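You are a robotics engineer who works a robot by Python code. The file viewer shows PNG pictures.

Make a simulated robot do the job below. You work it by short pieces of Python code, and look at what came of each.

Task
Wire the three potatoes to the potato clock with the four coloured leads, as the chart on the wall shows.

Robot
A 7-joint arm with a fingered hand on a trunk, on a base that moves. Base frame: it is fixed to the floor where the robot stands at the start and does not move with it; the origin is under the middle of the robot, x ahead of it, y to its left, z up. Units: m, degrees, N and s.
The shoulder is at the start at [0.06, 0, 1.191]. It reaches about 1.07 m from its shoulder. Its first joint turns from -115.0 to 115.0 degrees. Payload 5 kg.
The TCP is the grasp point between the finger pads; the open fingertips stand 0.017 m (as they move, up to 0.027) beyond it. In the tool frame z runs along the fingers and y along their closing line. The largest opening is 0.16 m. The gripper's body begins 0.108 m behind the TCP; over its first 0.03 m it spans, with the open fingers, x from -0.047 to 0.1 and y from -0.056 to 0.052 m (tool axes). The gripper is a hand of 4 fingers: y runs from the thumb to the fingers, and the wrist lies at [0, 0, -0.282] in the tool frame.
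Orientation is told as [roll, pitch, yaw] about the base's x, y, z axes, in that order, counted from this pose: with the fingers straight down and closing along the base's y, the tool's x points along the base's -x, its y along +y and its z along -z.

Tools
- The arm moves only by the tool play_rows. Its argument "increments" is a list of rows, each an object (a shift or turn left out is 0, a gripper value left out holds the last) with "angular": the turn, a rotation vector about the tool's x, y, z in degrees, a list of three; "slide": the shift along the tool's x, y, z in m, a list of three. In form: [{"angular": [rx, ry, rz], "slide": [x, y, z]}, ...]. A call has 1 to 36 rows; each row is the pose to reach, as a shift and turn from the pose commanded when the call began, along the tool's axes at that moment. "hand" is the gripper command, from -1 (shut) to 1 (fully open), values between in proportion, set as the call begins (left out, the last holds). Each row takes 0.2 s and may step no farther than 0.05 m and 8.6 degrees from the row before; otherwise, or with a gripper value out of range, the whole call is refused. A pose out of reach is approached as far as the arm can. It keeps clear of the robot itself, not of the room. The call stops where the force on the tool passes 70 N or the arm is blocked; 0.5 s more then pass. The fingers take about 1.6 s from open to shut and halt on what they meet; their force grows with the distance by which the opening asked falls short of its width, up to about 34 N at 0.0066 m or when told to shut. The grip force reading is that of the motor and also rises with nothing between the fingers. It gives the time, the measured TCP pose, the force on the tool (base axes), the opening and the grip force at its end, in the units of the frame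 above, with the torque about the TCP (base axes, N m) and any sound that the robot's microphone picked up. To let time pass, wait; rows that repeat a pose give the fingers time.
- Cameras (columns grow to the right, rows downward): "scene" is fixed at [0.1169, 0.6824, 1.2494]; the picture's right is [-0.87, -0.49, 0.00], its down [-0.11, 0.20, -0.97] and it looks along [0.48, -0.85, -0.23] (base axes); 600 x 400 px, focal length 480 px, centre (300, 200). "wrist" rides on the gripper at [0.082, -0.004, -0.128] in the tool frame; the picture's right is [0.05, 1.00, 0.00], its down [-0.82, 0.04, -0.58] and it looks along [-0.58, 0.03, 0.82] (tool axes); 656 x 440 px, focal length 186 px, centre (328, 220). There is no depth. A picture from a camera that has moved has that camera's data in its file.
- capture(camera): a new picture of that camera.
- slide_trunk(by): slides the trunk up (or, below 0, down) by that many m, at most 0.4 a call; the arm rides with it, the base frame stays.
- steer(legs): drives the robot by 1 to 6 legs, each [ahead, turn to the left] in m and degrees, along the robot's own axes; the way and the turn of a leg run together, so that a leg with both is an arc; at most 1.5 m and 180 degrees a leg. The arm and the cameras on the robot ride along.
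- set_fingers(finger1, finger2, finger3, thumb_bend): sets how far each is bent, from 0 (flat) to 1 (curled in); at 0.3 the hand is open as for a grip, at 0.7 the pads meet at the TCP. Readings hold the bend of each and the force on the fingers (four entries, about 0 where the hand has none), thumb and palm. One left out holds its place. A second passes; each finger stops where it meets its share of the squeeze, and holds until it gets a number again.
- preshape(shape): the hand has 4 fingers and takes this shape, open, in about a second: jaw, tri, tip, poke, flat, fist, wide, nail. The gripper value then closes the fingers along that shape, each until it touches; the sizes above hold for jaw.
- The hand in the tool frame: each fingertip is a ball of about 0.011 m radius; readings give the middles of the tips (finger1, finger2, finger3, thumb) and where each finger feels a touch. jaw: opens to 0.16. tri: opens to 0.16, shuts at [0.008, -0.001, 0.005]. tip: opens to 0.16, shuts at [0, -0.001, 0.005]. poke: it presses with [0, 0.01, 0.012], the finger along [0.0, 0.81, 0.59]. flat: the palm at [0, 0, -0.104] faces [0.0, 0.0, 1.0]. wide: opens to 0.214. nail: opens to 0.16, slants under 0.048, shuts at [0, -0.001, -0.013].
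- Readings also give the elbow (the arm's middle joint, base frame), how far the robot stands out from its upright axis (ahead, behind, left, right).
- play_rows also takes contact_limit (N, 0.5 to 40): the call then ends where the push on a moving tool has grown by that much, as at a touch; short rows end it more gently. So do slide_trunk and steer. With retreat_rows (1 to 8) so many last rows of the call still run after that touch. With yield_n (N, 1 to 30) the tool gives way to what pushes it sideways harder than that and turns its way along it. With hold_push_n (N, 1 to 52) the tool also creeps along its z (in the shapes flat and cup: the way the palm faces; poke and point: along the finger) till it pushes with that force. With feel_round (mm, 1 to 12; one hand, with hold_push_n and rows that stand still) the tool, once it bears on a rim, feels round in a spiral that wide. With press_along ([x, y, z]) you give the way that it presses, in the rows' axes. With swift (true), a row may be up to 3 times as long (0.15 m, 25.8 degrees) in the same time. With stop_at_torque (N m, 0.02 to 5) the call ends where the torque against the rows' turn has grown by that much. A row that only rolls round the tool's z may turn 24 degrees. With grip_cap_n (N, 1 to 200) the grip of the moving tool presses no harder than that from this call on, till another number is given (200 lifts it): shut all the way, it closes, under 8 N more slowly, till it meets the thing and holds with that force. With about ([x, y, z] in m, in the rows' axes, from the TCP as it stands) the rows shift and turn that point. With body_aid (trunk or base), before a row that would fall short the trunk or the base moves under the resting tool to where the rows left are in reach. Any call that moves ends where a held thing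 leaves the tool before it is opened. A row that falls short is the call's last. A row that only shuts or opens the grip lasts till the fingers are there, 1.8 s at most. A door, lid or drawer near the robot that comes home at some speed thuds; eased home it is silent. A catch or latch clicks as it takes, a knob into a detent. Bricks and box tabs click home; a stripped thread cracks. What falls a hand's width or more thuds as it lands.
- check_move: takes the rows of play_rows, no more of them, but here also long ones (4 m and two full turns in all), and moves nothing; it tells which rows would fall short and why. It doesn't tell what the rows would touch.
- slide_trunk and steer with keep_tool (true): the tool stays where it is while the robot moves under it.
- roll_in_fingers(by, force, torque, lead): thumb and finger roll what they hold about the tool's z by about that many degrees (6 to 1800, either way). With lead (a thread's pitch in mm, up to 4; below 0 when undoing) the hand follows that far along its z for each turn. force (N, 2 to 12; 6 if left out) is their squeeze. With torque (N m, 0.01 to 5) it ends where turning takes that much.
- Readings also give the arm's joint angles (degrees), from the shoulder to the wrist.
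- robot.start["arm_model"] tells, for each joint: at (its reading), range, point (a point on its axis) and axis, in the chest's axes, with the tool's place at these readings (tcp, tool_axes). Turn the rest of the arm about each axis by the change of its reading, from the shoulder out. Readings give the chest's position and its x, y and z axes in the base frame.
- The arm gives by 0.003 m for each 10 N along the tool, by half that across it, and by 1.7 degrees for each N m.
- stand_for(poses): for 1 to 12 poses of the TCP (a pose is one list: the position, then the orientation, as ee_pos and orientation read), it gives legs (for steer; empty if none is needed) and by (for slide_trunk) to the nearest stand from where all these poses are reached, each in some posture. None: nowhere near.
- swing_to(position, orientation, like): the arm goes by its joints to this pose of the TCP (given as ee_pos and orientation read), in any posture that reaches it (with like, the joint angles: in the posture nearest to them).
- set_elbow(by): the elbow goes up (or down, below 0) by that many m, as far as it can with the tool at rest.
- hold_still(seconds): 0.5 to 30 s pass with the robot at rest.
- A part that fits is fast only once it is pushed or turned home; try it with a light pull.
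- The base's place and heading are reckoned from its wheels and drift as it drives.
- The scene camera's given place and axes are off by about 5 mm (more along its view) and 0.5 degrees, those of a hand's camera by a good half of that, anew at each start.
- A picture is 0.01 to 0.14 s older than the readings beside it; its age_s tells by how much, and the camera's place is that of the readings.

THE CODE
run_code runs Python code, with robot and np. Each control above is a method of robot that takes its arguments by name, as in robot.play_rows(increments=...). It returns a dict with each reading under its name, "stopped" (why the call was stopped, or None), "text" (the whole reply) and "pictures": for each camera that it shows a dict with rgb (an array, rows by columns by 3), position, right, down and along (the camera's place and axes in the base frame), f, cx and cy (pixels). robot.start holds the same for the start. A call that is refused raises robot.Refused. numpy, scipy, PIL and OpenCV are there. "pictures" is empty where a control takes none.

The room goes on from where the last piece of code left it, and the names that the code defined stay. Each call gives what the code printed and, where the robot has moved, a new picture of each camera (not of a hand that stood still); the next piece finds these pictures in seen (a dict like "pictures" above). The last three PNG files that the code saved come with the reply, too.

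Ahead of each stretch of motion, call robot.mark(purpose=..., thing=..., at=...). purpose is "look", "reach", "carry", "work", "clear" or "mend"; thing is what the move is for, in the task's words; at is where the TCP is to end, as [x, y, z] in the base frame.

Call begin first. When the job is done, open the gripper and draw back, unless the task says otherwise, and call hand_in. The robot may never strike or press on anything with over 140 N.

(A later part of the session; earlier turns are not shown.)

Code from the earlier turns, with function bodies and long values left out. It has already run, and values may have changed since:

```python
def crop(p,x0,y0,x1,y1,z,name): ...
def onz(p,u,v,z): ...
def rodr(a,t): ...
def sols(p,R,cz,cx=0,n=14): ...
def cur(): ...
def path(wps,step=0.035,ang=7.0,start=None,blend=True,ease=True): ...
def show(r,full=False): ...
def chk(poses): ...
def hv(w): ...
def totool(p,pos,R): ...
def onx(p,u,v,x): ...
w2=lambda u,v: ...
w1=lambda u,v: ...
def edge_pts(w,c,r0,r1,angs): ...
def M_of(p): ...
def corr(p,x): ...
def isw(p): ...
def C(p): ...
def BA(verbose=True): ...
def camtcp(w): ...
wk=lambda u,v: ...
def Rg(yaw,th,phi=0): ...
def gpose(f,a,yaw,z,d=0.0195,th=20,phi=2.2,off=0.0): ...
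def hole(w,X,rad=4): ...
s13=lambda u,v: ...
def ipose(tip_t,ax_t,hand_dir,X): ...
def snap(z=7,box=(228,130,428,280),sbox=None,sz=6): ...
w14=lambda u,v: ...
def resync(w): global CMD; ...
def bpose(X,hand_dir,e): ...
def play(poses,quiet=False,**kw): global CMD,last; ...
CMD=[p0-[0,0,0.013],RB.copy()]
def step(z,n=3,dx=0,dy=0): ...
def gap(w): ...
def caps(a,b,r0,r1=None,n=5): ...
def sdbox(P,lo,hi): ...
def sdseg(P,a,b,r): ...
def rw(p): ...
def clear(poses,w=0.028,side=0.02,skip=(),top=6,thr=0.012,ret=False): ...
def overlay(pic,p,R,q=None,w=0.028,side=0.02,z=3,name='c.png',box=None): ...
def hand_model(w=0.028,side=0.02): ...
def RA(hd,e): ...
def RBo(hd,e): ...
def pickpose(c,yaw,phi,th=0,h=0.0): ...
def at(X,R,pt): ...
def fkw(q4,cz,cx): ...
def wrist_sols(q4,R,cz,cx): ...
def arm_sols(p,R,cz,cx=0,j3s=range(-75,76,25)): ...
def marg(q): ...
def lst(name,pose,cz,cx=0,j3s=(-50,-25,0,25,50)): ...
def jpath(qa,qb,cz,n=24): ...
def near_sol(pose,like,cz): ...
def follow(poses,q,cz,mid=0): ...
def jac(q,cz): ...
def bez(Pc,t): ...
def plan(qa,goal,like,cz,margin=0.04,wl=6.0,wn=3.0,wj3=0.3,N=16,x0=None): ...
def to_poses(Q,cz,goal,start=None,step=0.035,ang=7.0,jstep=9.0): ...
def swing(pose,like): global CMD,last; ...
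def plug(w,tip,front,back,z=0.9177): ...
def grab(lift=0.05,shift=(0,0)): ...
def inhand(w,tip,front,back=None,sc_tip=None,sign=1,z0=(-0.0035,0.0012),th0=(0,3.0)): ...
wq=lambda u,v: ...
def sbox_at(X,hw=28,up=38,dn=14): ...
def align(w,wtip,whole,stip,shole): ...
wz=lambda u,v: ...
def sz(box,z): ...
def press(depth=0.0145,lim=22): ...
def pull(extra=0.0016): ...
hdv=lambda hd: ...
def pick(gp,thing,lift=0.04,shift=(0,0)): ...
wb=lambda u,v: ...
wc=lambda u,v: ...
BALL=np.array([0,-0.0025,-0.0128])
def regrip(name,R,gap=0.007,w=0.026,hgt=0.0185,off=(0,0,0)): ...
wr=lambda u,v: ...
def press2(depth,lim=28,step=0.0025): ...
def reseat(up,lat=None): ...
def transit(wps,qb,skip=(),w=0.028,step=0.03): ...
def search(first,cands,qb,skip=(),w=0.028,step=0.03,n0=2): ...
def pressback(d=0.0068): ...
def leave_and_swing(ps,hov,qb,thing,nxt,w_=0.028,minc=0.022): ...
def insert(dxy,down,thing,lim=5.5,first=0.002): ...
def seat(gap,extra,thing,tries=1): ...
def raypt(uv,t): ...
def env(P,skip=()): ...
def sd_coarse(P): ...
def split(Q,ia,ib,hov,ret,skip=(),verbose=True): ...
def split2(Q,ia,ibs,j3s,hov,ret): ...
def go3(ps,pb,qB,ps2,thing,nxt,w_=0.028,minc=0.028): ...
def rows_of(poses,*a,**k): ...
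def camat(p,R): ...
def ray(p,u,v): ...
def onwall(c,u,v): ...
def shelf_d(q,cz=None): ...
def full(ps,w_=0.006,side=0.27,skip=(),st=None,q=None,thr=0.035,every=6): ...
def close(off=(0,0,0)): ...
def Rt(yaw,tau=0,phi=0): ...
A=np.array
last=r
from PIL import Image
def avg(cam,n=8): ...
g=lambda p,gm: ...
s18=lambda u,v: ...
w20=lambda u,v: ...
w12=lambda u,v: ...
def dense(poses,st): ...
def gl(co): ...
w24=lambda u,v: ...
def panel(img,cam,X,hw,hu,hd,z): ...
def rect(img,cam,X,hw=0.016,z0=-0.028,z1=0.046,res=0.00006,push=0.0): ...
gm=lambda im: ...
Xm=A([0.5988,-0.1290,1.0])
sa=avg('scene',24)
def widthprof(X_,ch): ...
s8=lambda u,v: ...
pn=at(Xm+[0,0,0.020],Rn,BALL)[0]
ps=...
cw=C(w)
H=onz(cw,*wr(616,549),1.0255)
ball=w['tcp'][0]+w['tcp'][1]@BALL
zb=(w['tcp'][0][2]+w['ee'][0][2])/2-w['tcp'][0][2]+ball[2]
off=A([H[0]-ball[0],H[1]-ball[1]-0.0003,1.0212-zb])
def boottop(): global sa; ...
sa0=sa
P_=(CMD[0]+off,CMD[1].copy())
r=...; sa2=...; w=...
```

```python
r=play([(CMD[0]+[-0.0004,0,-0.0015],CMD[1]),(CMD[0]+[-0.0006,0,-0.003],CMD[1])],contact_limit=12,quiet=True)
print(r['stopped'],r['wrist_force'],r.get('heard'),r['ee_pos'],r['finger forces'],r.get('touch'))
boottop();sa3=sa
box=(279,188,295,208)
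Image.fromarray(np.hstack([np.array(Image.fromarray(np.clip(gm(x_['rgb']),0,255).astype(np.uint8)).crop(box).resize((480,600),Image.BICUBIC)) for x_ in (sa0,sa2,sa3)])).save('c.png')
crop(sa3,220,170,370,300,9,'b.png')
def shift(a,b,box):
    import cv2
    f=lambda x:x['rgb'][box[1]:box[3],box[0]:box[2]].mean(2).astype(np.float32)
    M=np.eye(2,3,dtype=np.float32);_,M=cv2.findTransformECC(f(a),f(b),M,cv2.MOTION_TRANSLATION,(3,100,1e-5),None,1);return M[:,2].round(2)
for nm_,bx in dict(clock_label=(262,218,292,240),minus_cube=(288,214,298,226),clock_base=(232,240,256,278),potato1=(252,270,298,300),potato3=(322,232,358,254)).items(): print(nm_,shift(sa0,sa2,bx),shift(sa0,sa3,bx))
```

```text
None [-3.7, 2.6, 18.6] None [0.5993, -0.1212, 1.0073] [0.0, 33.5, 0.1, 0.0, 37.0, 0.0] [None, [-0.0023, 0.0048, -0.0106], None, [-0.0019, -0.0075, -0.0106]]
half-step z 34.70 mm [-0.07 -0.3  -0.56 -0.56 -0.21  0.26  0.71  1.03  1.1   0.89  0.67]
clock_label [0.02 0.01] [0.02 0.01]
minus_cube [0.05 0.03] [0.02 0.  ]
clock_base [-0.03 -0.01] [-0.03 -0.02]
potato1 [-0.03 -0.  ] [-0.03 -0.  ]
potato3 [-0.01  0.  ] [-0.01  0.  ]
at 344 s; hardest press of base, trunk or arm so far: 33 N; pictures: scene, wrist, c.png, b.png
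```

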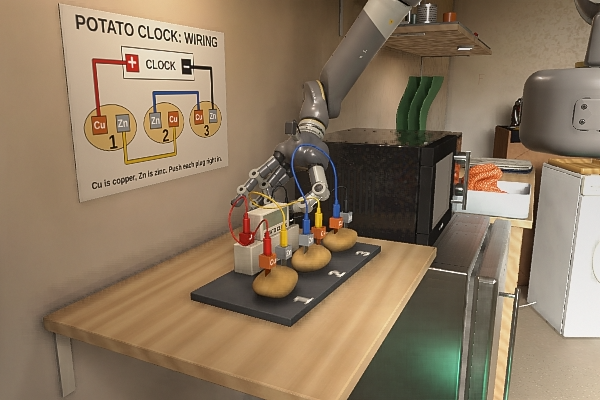

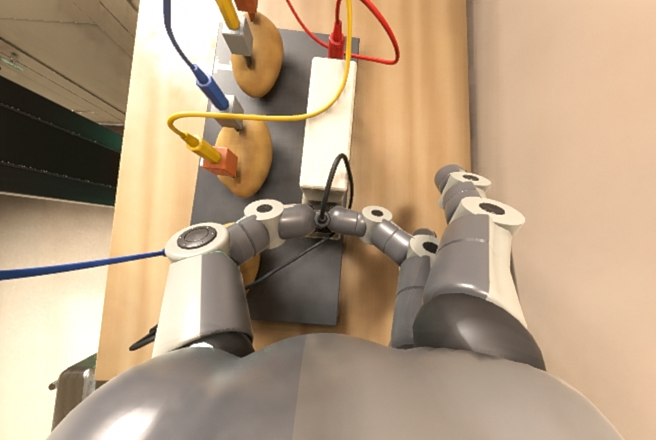

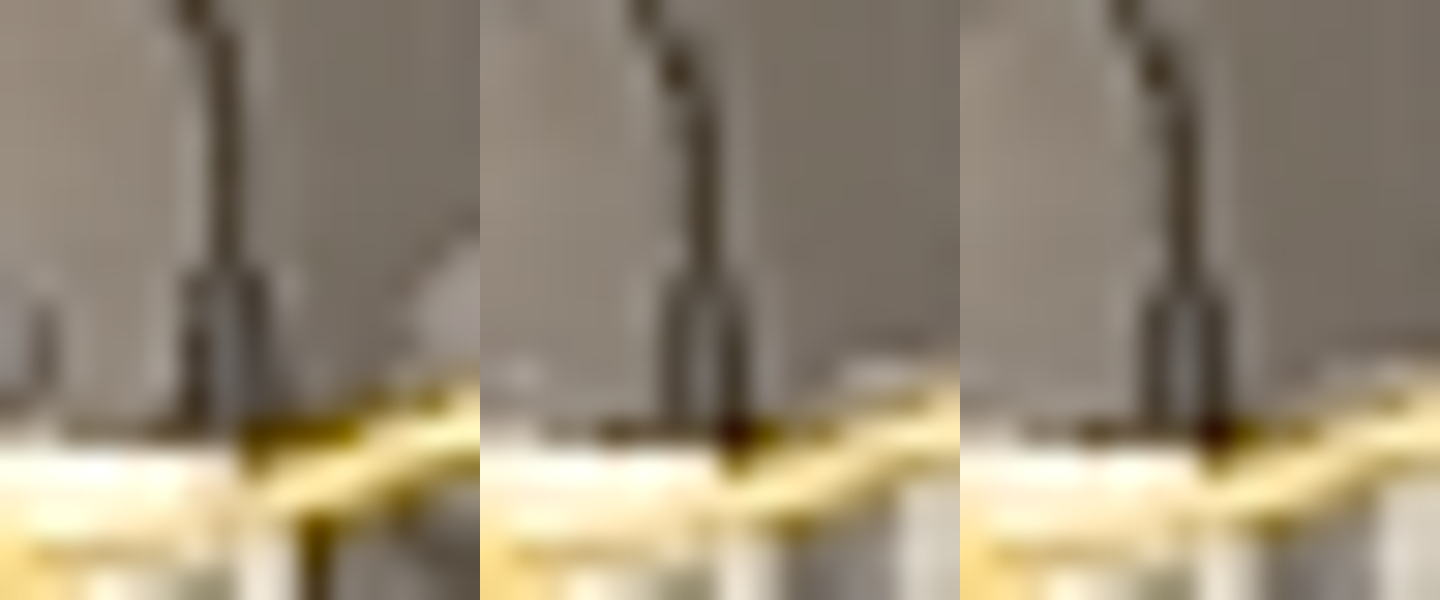

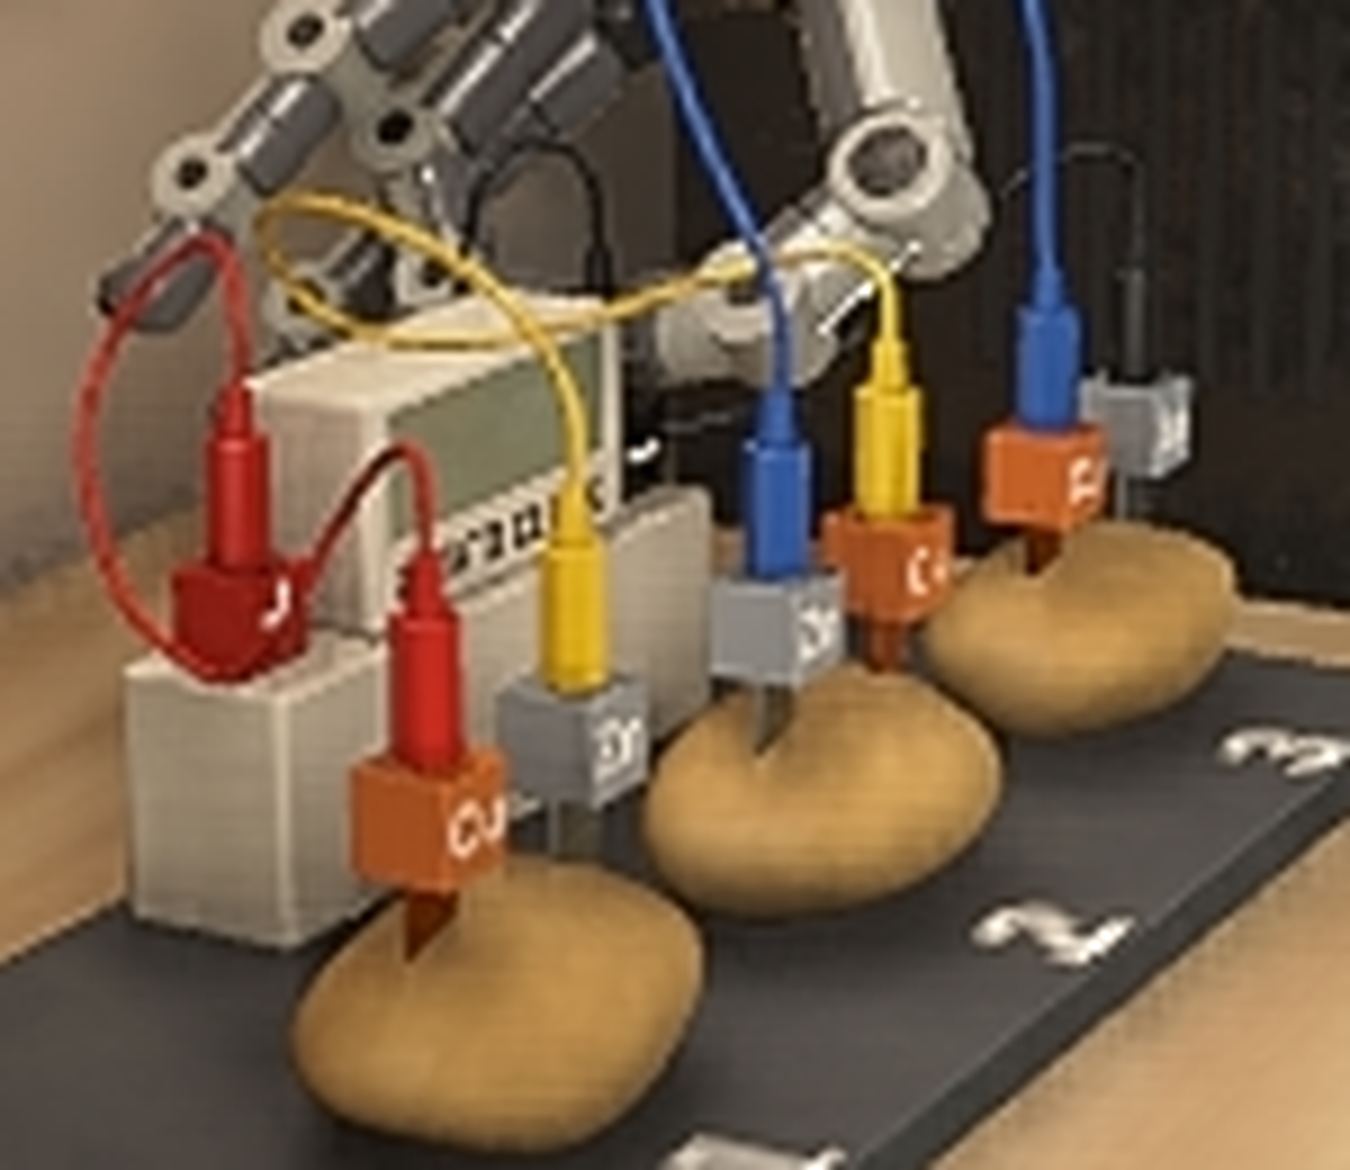

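```python
r=play([(CMD[0]+[-0.0002,0.0002,0.004],CMD[1]),(CMD[0]+[-0.0003,0.0004,0.0072],CMD[1])],quiet=True)
print(r['stopped'],r['wrist_force'],r.get('heard'),r['ee_pos'])
boottop();sa4=sa
Image.fromarray(np.hstack([np.array(Image.fromarray(np.clip(gm(x_['rgb']),0,255).astype(np.uint8)).crop(box).resize((480,600),Image.BICUBIC)) for x_ in (sa0,sa3,sa4)])).save('c.png')
crop(sa4,220,170,370,300,9,'b.png')
```

```text
None [0.5, 0.8, 3.7] None [0.5992, -0.1213, 1.0076]
half-step z 35.00 mm [-0.21 -0.35 -0.4  -0.33 -0.1   0.37  0.95  1.2   0.97  0.63  0.68]
at 344 s; hardest press of base, trunk or arm so far: 33 N; pictures: scene, wrist, c.png, b.png
```

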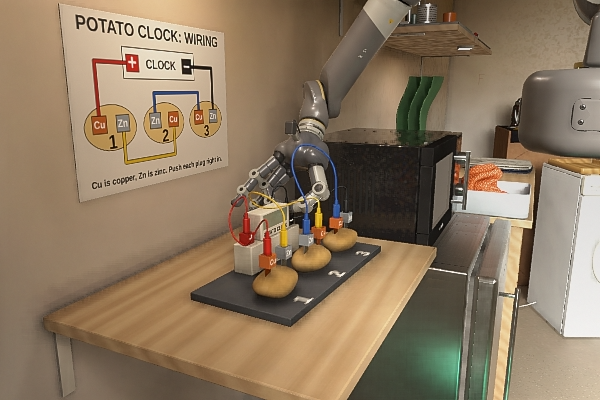

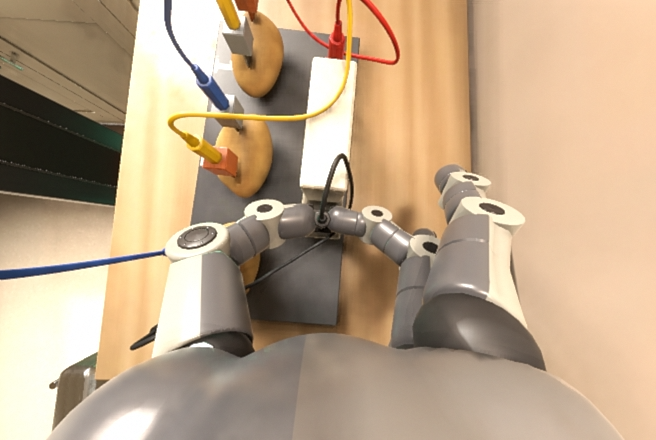

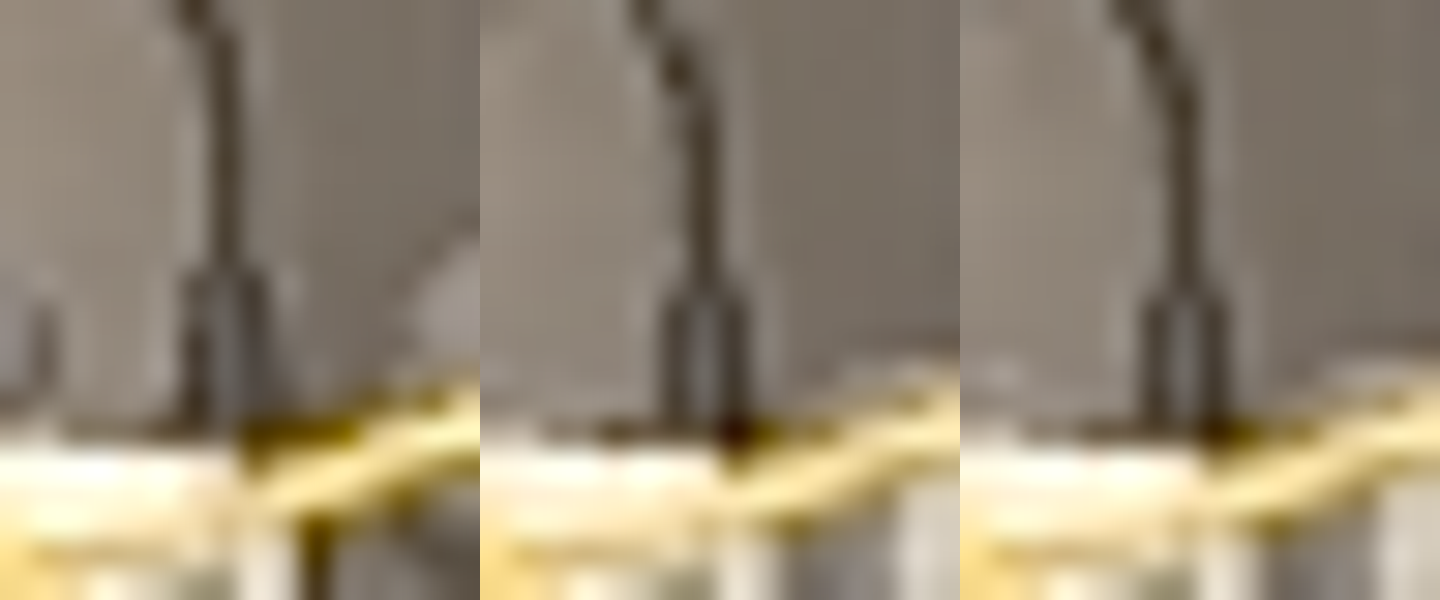

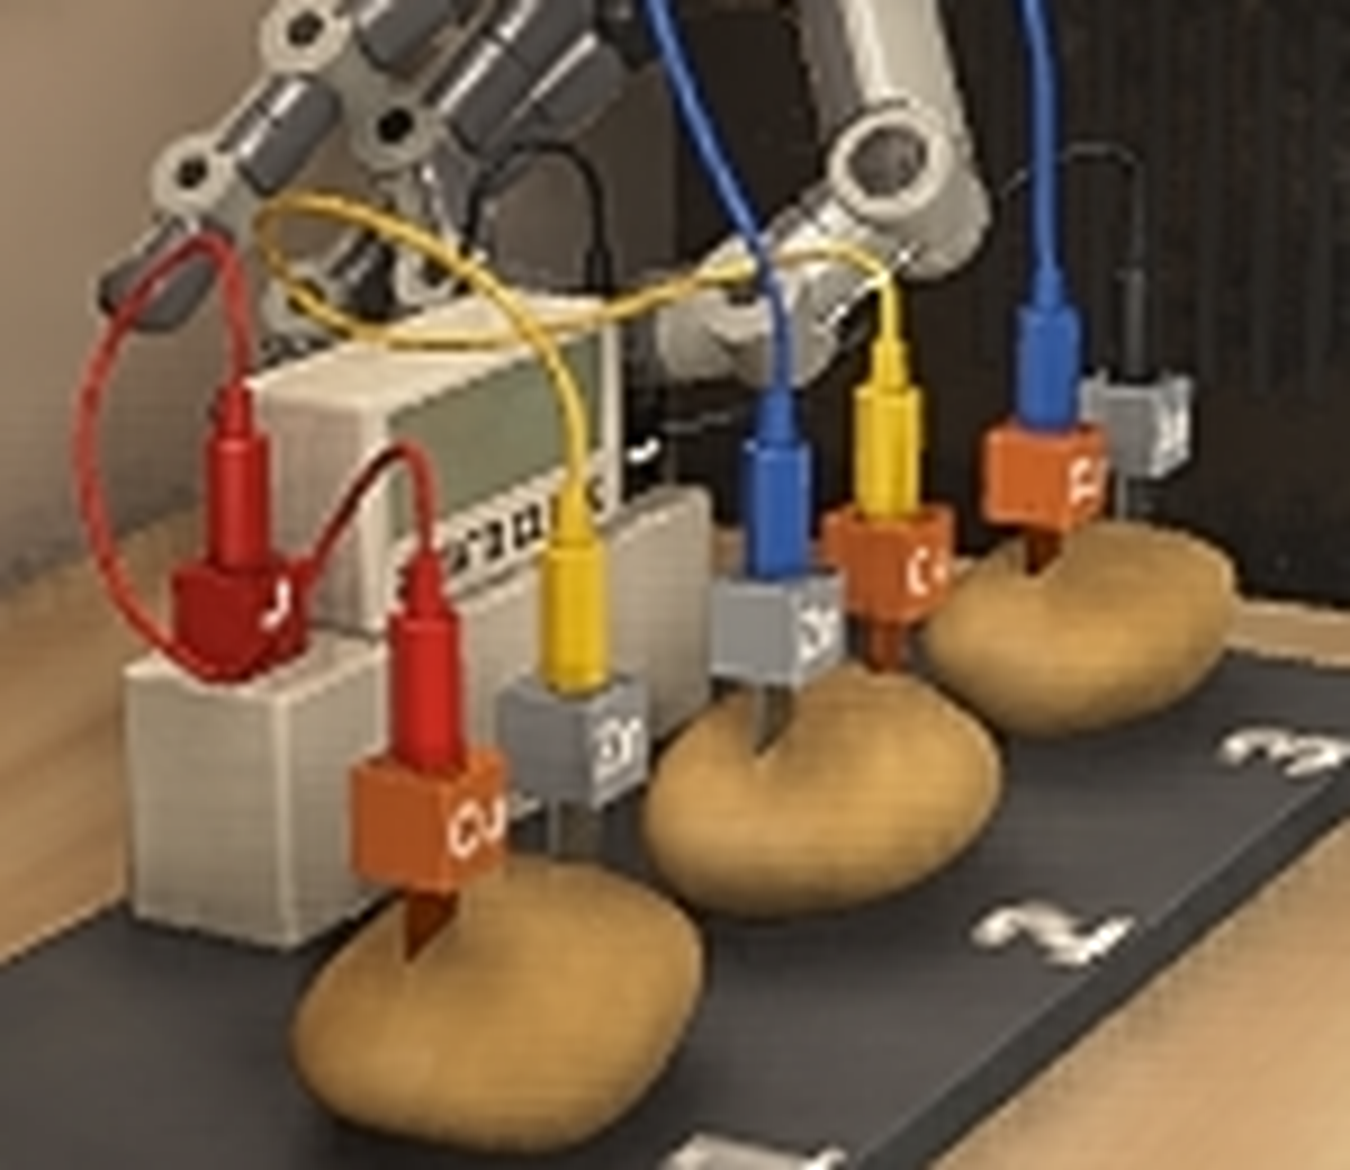

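```python
robot.mark(purpose='work',thing='black lead plug in clock minus socket (light pull)',at=[float(v) for v in cur()[0]])
tp=CMD[0]+[0.0001,0.0002,0.004]
r=play([(tp,CMD[1])]*4,quiet=True);print(r['stopped'],r.get('mean force'),r['wrist_force'],r['moment'],r.get('heard'),r['ee_pos'])
boottop();sa5=sa
Image.fromarray(np.hstack([np.array(Image.fromarray(np.clip(gm(x_['rgb']),0,255).astype(np.uint8)).crop(box).resize((480,600),Image.BICUBIC)) for x_ in (sa0,sa4,sa5)])).save('c.png')
```

```text
None [1.87, 0.73, -0.39] [2.2, 1.2, -0.5] [0.05, -0.02, -0.01] None [0.5987, -0.1204, 1.0076]
half-step z 35.00 mm [-0.08 -0.18 -0.29 -0.31 -0.14  0.38  1.09  1.29  0.83  0.69  1.56]
at 345 s; hardest press of base, trunk or arm so far: 33 N; pictures: scene, wrist, c.png
```

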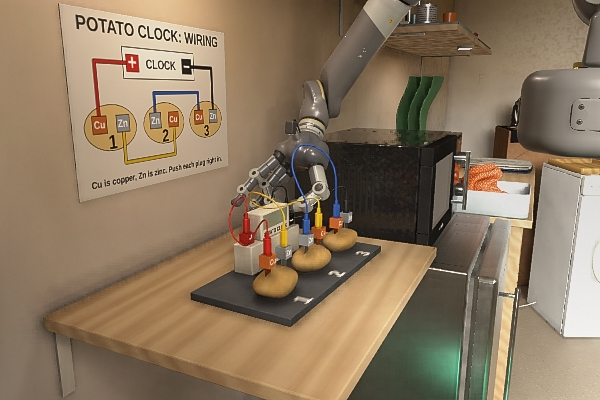

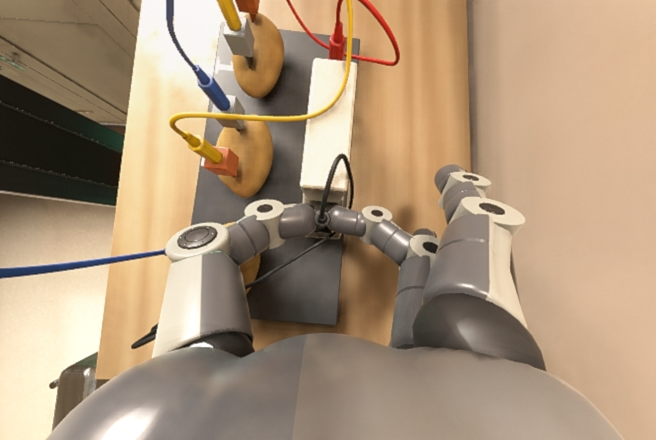

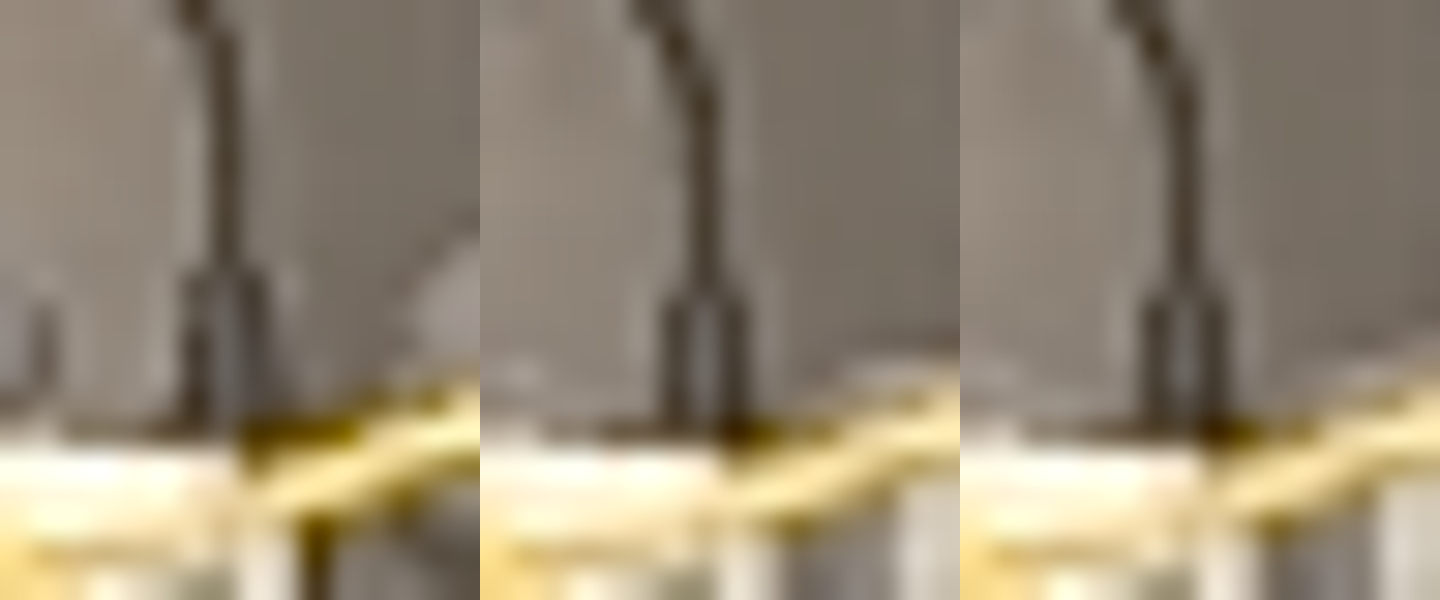

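```python
tp=CMD[0]+[0.0004,0.0002,0.002]
r=play([(tp,CMD[1])]*3,quiet=True);print(r['stopped'],r.get('mean force'),r['wrist_force'],r['moment'],r.get('heard'),r['ee_pos'])
boottop();sa6=sa
Image.fromarray(np.hstack([np.array(Image.fromarray(np.clip(gm(x_['rgb']),0,255).astype(np.uint8)).crop(box).resize((480,600),Image.BICUBIC)) for x_ in (sa0,sa4,sa6)])).save('c.png')
```

```text
None [0.42, -0.24, -3.19] [-0.6, -0.1, -3.3] [0.06, -0.02, 0.0] None [0.5992, -0.1197, 1.0103]
half-step z 36.10 mm [-0.28 -0.66 -0.97 -0.59  0.42  1.13  1.1   0.72  0.73  2.39  6.01]
at 346 s; hardest press of base, trunk or arm so far: 33 N; pictures: scene, wrist, c.png
```

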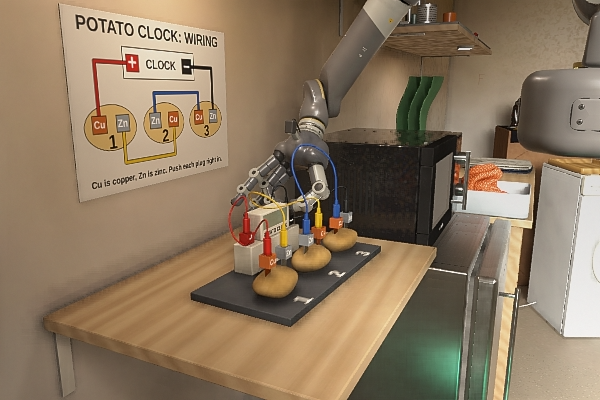

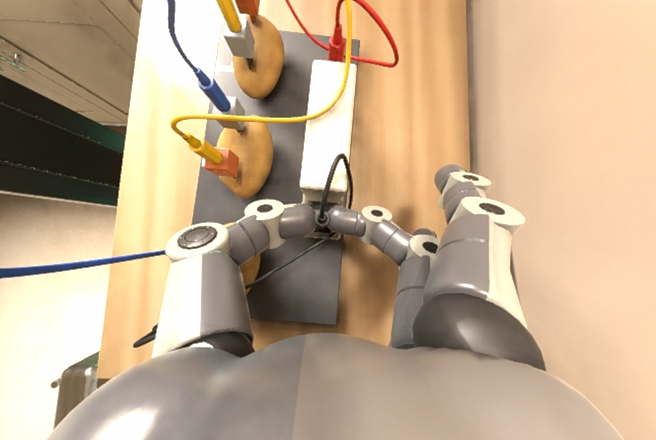

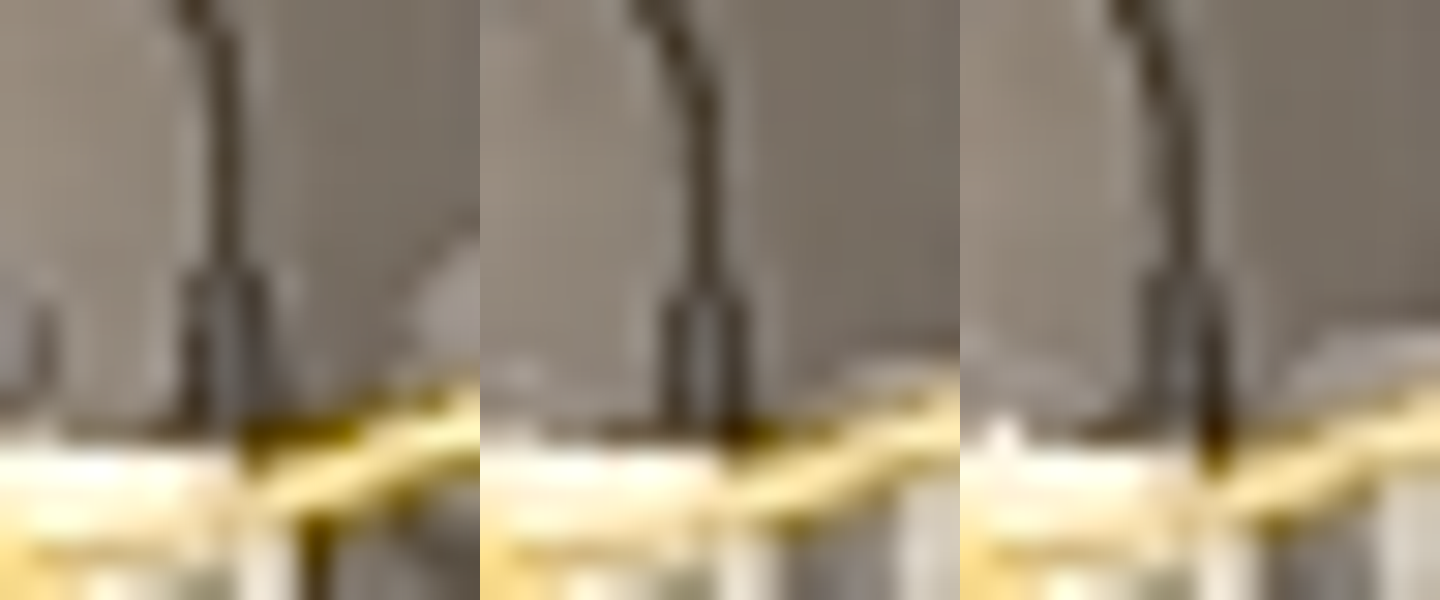

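```python
tp=CMD[0]+[0.0,0.0,0.0015]
r=play([(tp,CMD[1])]*3,quiet=True);print(r['stopped'],r.get('mean force'),r['wrist_force'],r['moment'],r.get('heard'),r['ee_pos'])
boottop();sa7=sa
Image.fromarray(np.hstack([np.array(Image.fromarray(np.clip(gm(x_['rgb']),0,255).astype(np.uint8)).crop(box).resize((480,600),Image.BICUBIC)) for x_ in (sa0,sa6,sa7)])).save('c.png')
```

```text
None [0.6, -0.11, -2.72] [1.0, 0.0, -2.3] [0.06, -0.02, 0.01] None [0.6004, -0.1207, 1.0125]
half-step z 33.10 mm [0.01 0.12 0.27 0.36 0.33 0.19 0.09 0.48 1.38 2.02 1.88]
at 346 s; hardest press of base, trunk or arm so far: 33 N; pictures: scene, wrist, c.png
```

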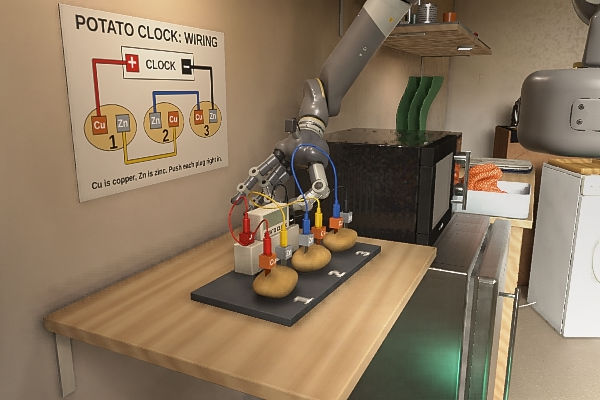

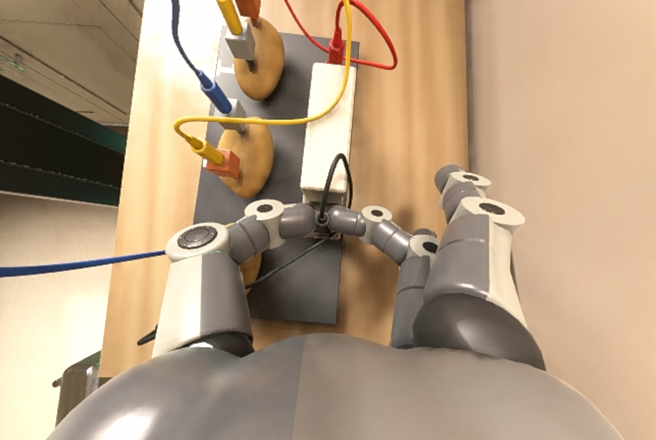

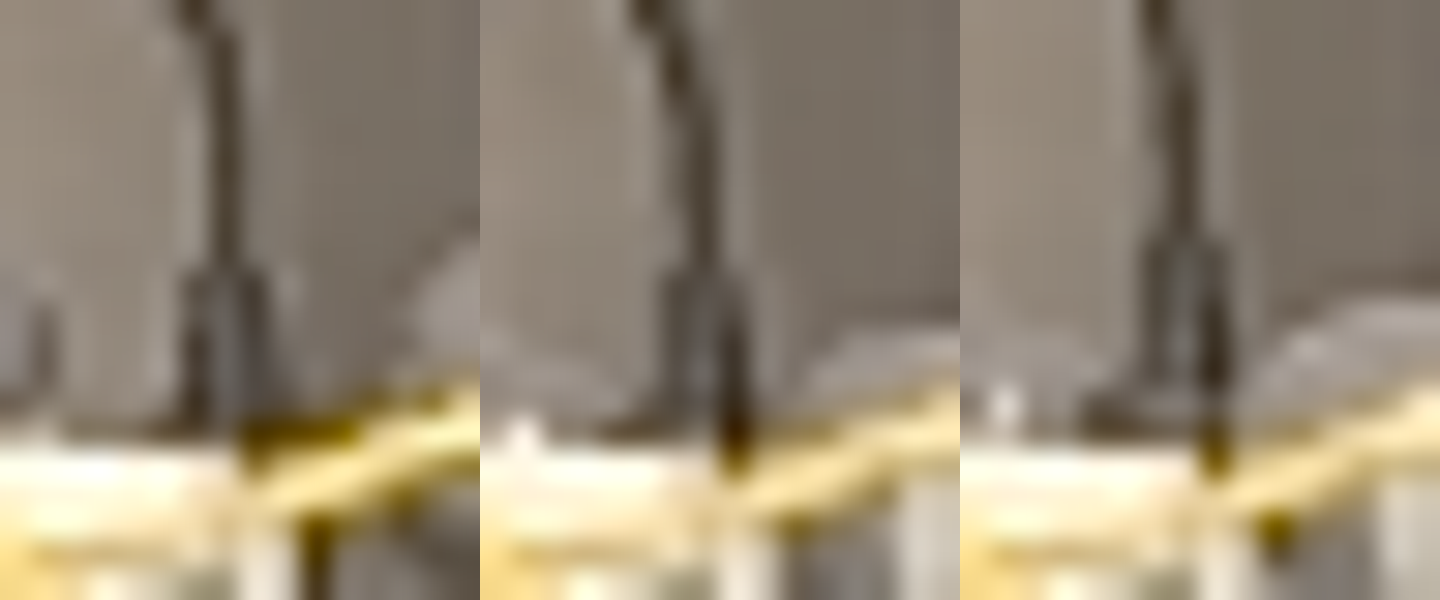

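```python
robot.mark(purpose='mend',thing='black lead plug in clock minus socket (lift clear, press home again)',at=[float(v) for v in cur()[0]-[0,0,0.005]])
print(CMD[0])
r=reseat(0.015)
if not r['stopped']:
    print(r['moment'])
    r=press2(CMD[0][2]-0.9975,step=0.003);print(r['moment'],r['finger forces'])
    boottop();sa8=sa
    Image.fromarray(np.hstack([np.array(Image.fromarray(np.clip(gm(x_['rgb']),0,255).astype(np.uint8)).crop(box).resize((480,600),Image.BICUBIC)) for x_ in (sa0,sa3,sa8)])).save('c.png')
    crop(sa8,220,170,370,300,9,'b.png')
```

```text
[ 0.5997 -0.1204  1.0125]
lift None [0.1, 0.6, -0.5] pop [0.6005, -0.1193, 1.0267]
[-0.03, 0.01, 0.01]
press None [-4.5, 4.3, 24.0] snap [0.5998, -0.1195, 1.0079] 0.0074 [None, [-0.0024, 0.0045, -0.0086], None, [-0.0033, -0.0075, -0.01]]
[-0.18, 0.02, -0.05] [0.1, 34.7, 0.0, 0.0, 39.1, 0.0]
half-step z 36.00 mm [-0.17 -0.45 -0.58 -0.27  0.38  0.72  0.62  0.72  1.22  1.4   1.  ]
at 351 s; hardest press of base, trunk or arm so far: 33 N; pictures: scene, wrist, c.png, b.png
```

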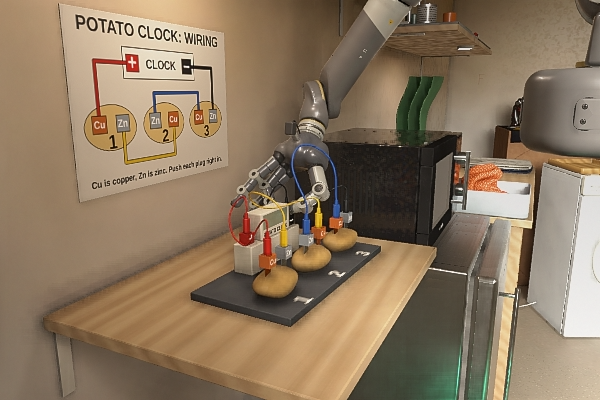

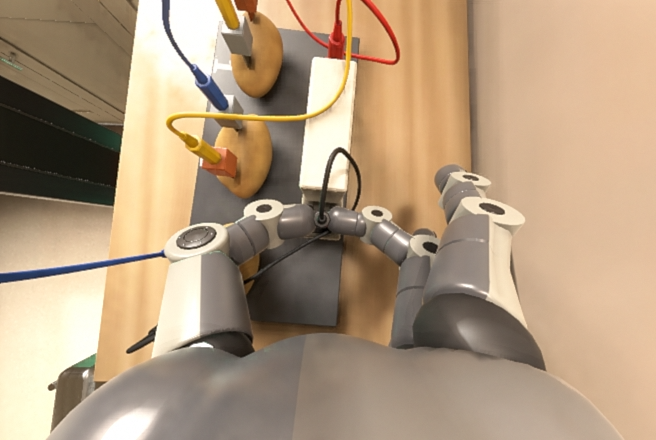

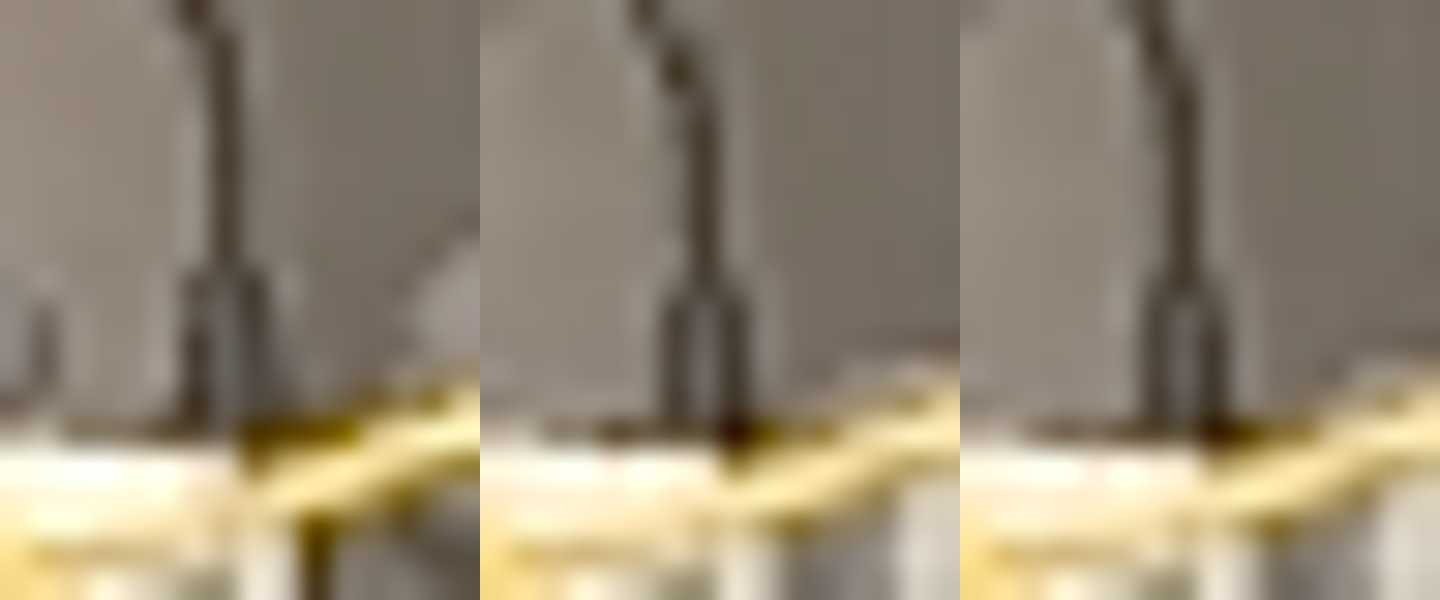

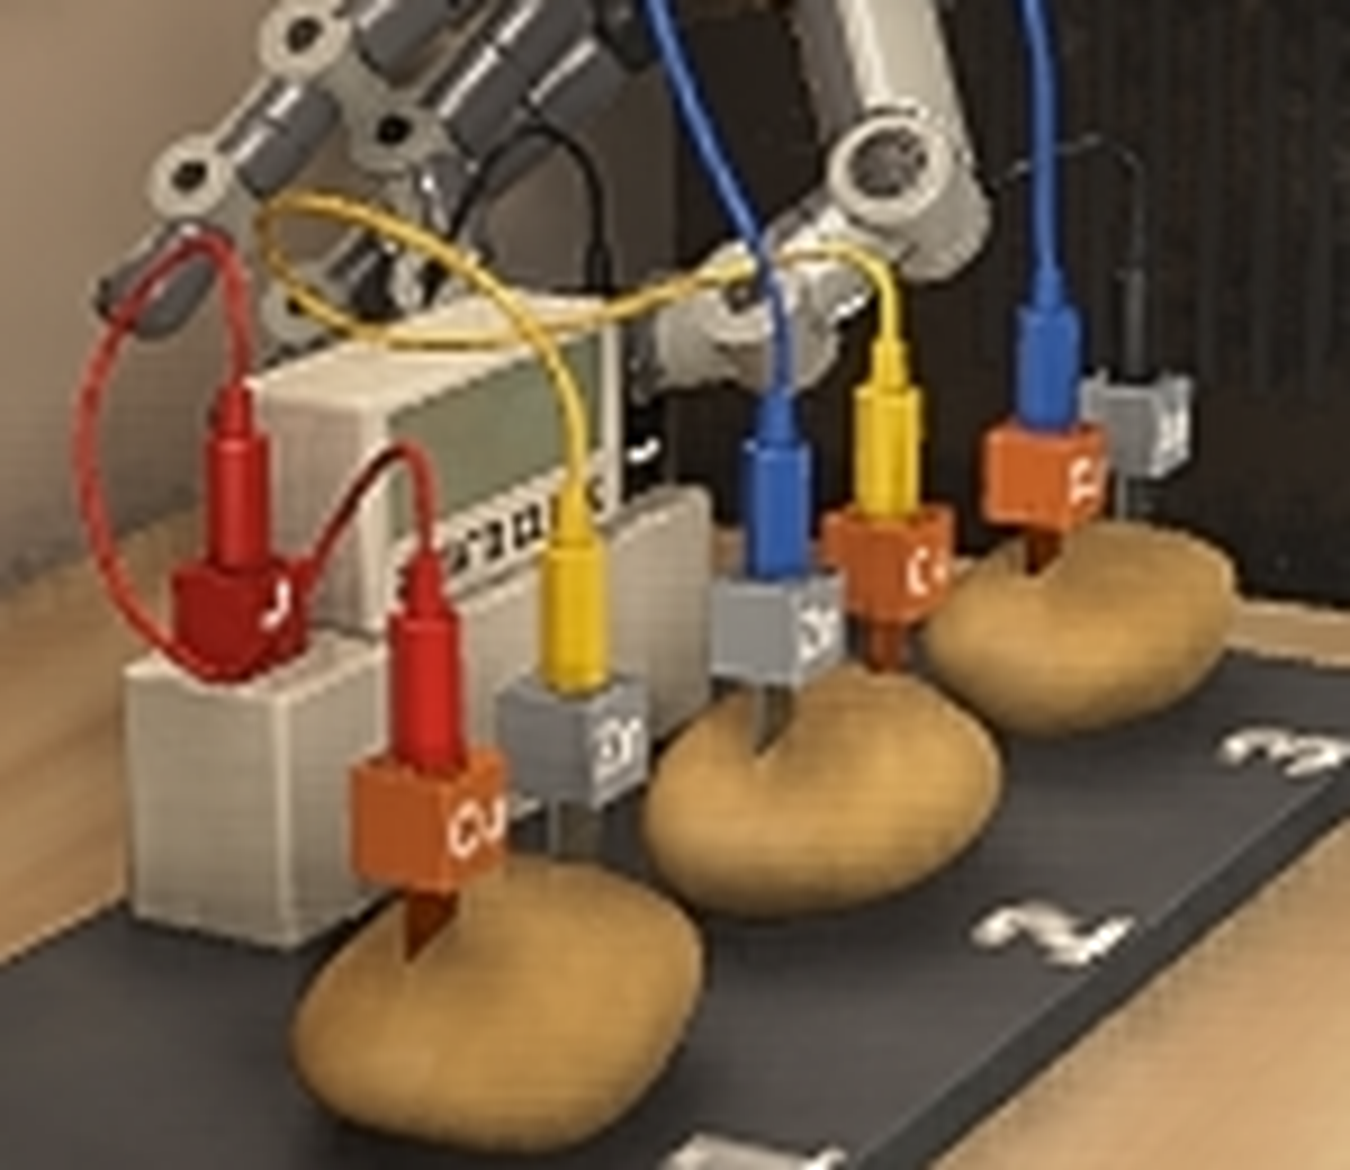

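```python
wa=avg('wrist',10);crop(g(wa,0.55),290,180,370,260,16,'a.png');crop(g(sa8,0.5),268,175,325,235,18,'b.png')
print(camtcp(wa)[0],last['text'])
```

```text
[ 0.6    -0.1209  1.0063] clock: 350.8
ee_pos: [0.5998, -0.1195, 1.0079]
orientation: [-0.1, 39.7, -87.2]
wrist_force: [-4.5, 4.3, 24.0]
moment: [-0.18, 0.02, -0.05]
gripper_width: 0.0074
grasp_force: 33.4
shape: nail
bend: [0.27, 0.74, 0.26, 0.58]
finger forces: [0.1, 34.7, 0.0, 0.0, 39.1, 0.0]
fingertips: [[0.0308, 0.0941, 0.005], [0.0, 0.0122, -0.0124], [-0.0304, 0.0949, 0.0052], [0.0002, -0.0166, -0.0152]]
touch: [-, [-0.0024, 0.0045, -0.0086], -, [-0.0033, -0.0075, -0.01]]
joint angles: [43.4, 65.2, 22.5, 81.0, -4.8, 69.7, -61.4]
elbow: [0.3368, -0.2408, 1.5012]
joints allow a turn about the tool's z of: [310.0, -140.0]
trunk travel left (down, up): [-0.98, 0.01]
robot x, y, heading: [0.0018, -0.001, -0.2]
stands out: [0.709, 0.302, 0.345, 0.364]
chest position: [-0.0038, 0.0002, 1.371]
chest axes: [[1.0, -0.0021, 0.0017], [0.0021, 1.0, -0.0005], [-0.0017, 0.0005, 1.0]]
heard: snap
hardest press of base, trunk or arm so far: 33 N
stops so far: 1
at 351 s; hardest press of base, trunk or arm so far: 33 N; pictures: a.png, b.png
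```

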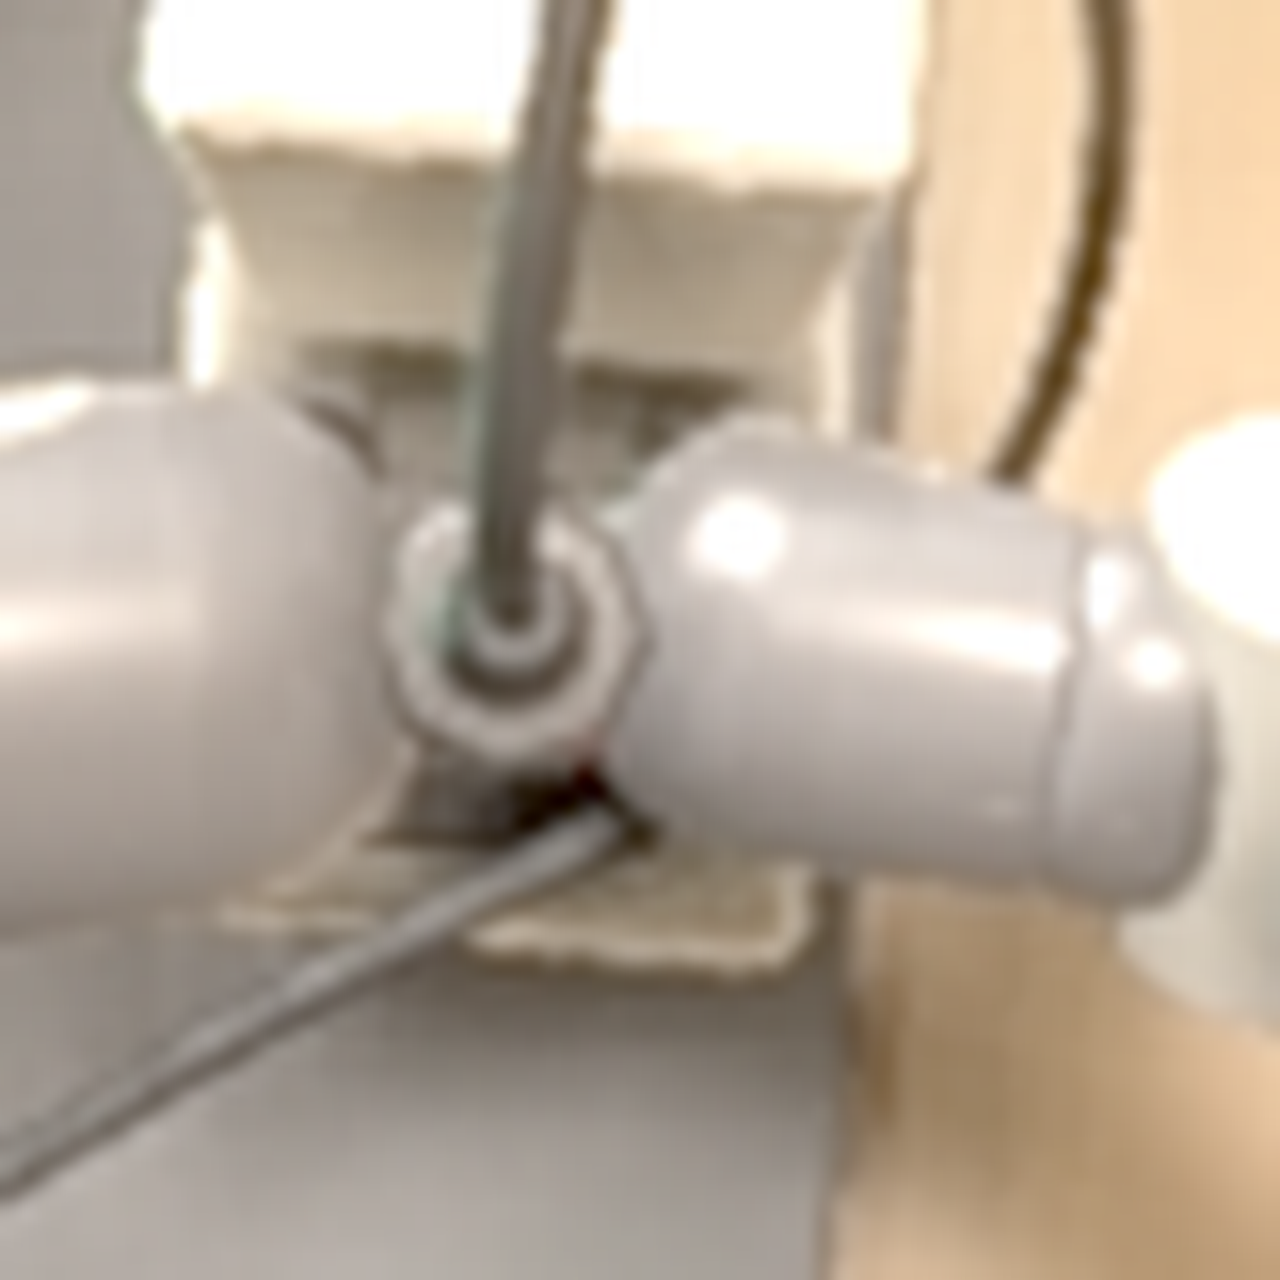

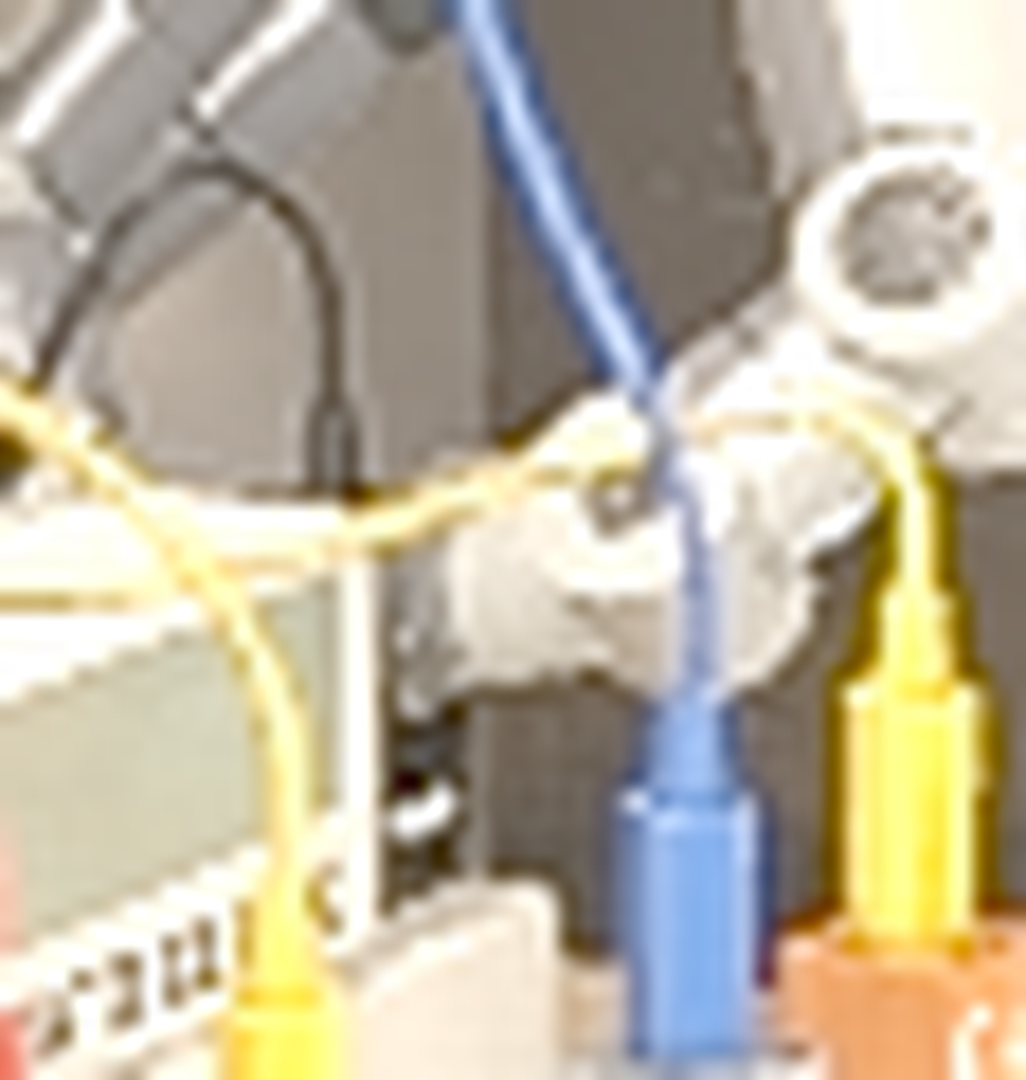

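```python
robot.mark(purpose='work',thing='black lead plug in clock minus socket (light pull)',at=[float(v) for v in cur()[0]+[0,0,0.001]])
tp=CMD[0]+[0,0.0003,0.012]
r=play(path([(tp,CMD[1])],step=0.004,ease=False)+[(tp,CMD[1])]*3,quiet=True);print(r['stopped'],r.get('mean force'),r['wrist_force'],r['moment'],r.get('heard'),r['ee_pos'])
boottop();sa9=sa
def cmp(*L): Image.fromarray(np.hstack([np.array(Image.fromarray(np.clip(gm(x_['rgb']),0,255).astype(np.uint8)).crop(box).resize((384,480),Image.BICUBIC)) for x_ in L])).save('c.png')
cmp(sa0,sa4,sa8,sa9)
```

```text
None [0.13, -0.04, -2.9] [-0.1, -0.4, -4.0] [0.01, -0.03, 0.01] None [0.5991, -0.119, 1.0087]
half-step z 35.10 mm [-0.07 -0.14 -0.22 -0.18  0.04  0.45  0.91  1.07  0.92  1.13  2.05]
at 352 s; hardest press of base, trunk or arm so far: 33 N; pictures: scene, wrist, c.png
```

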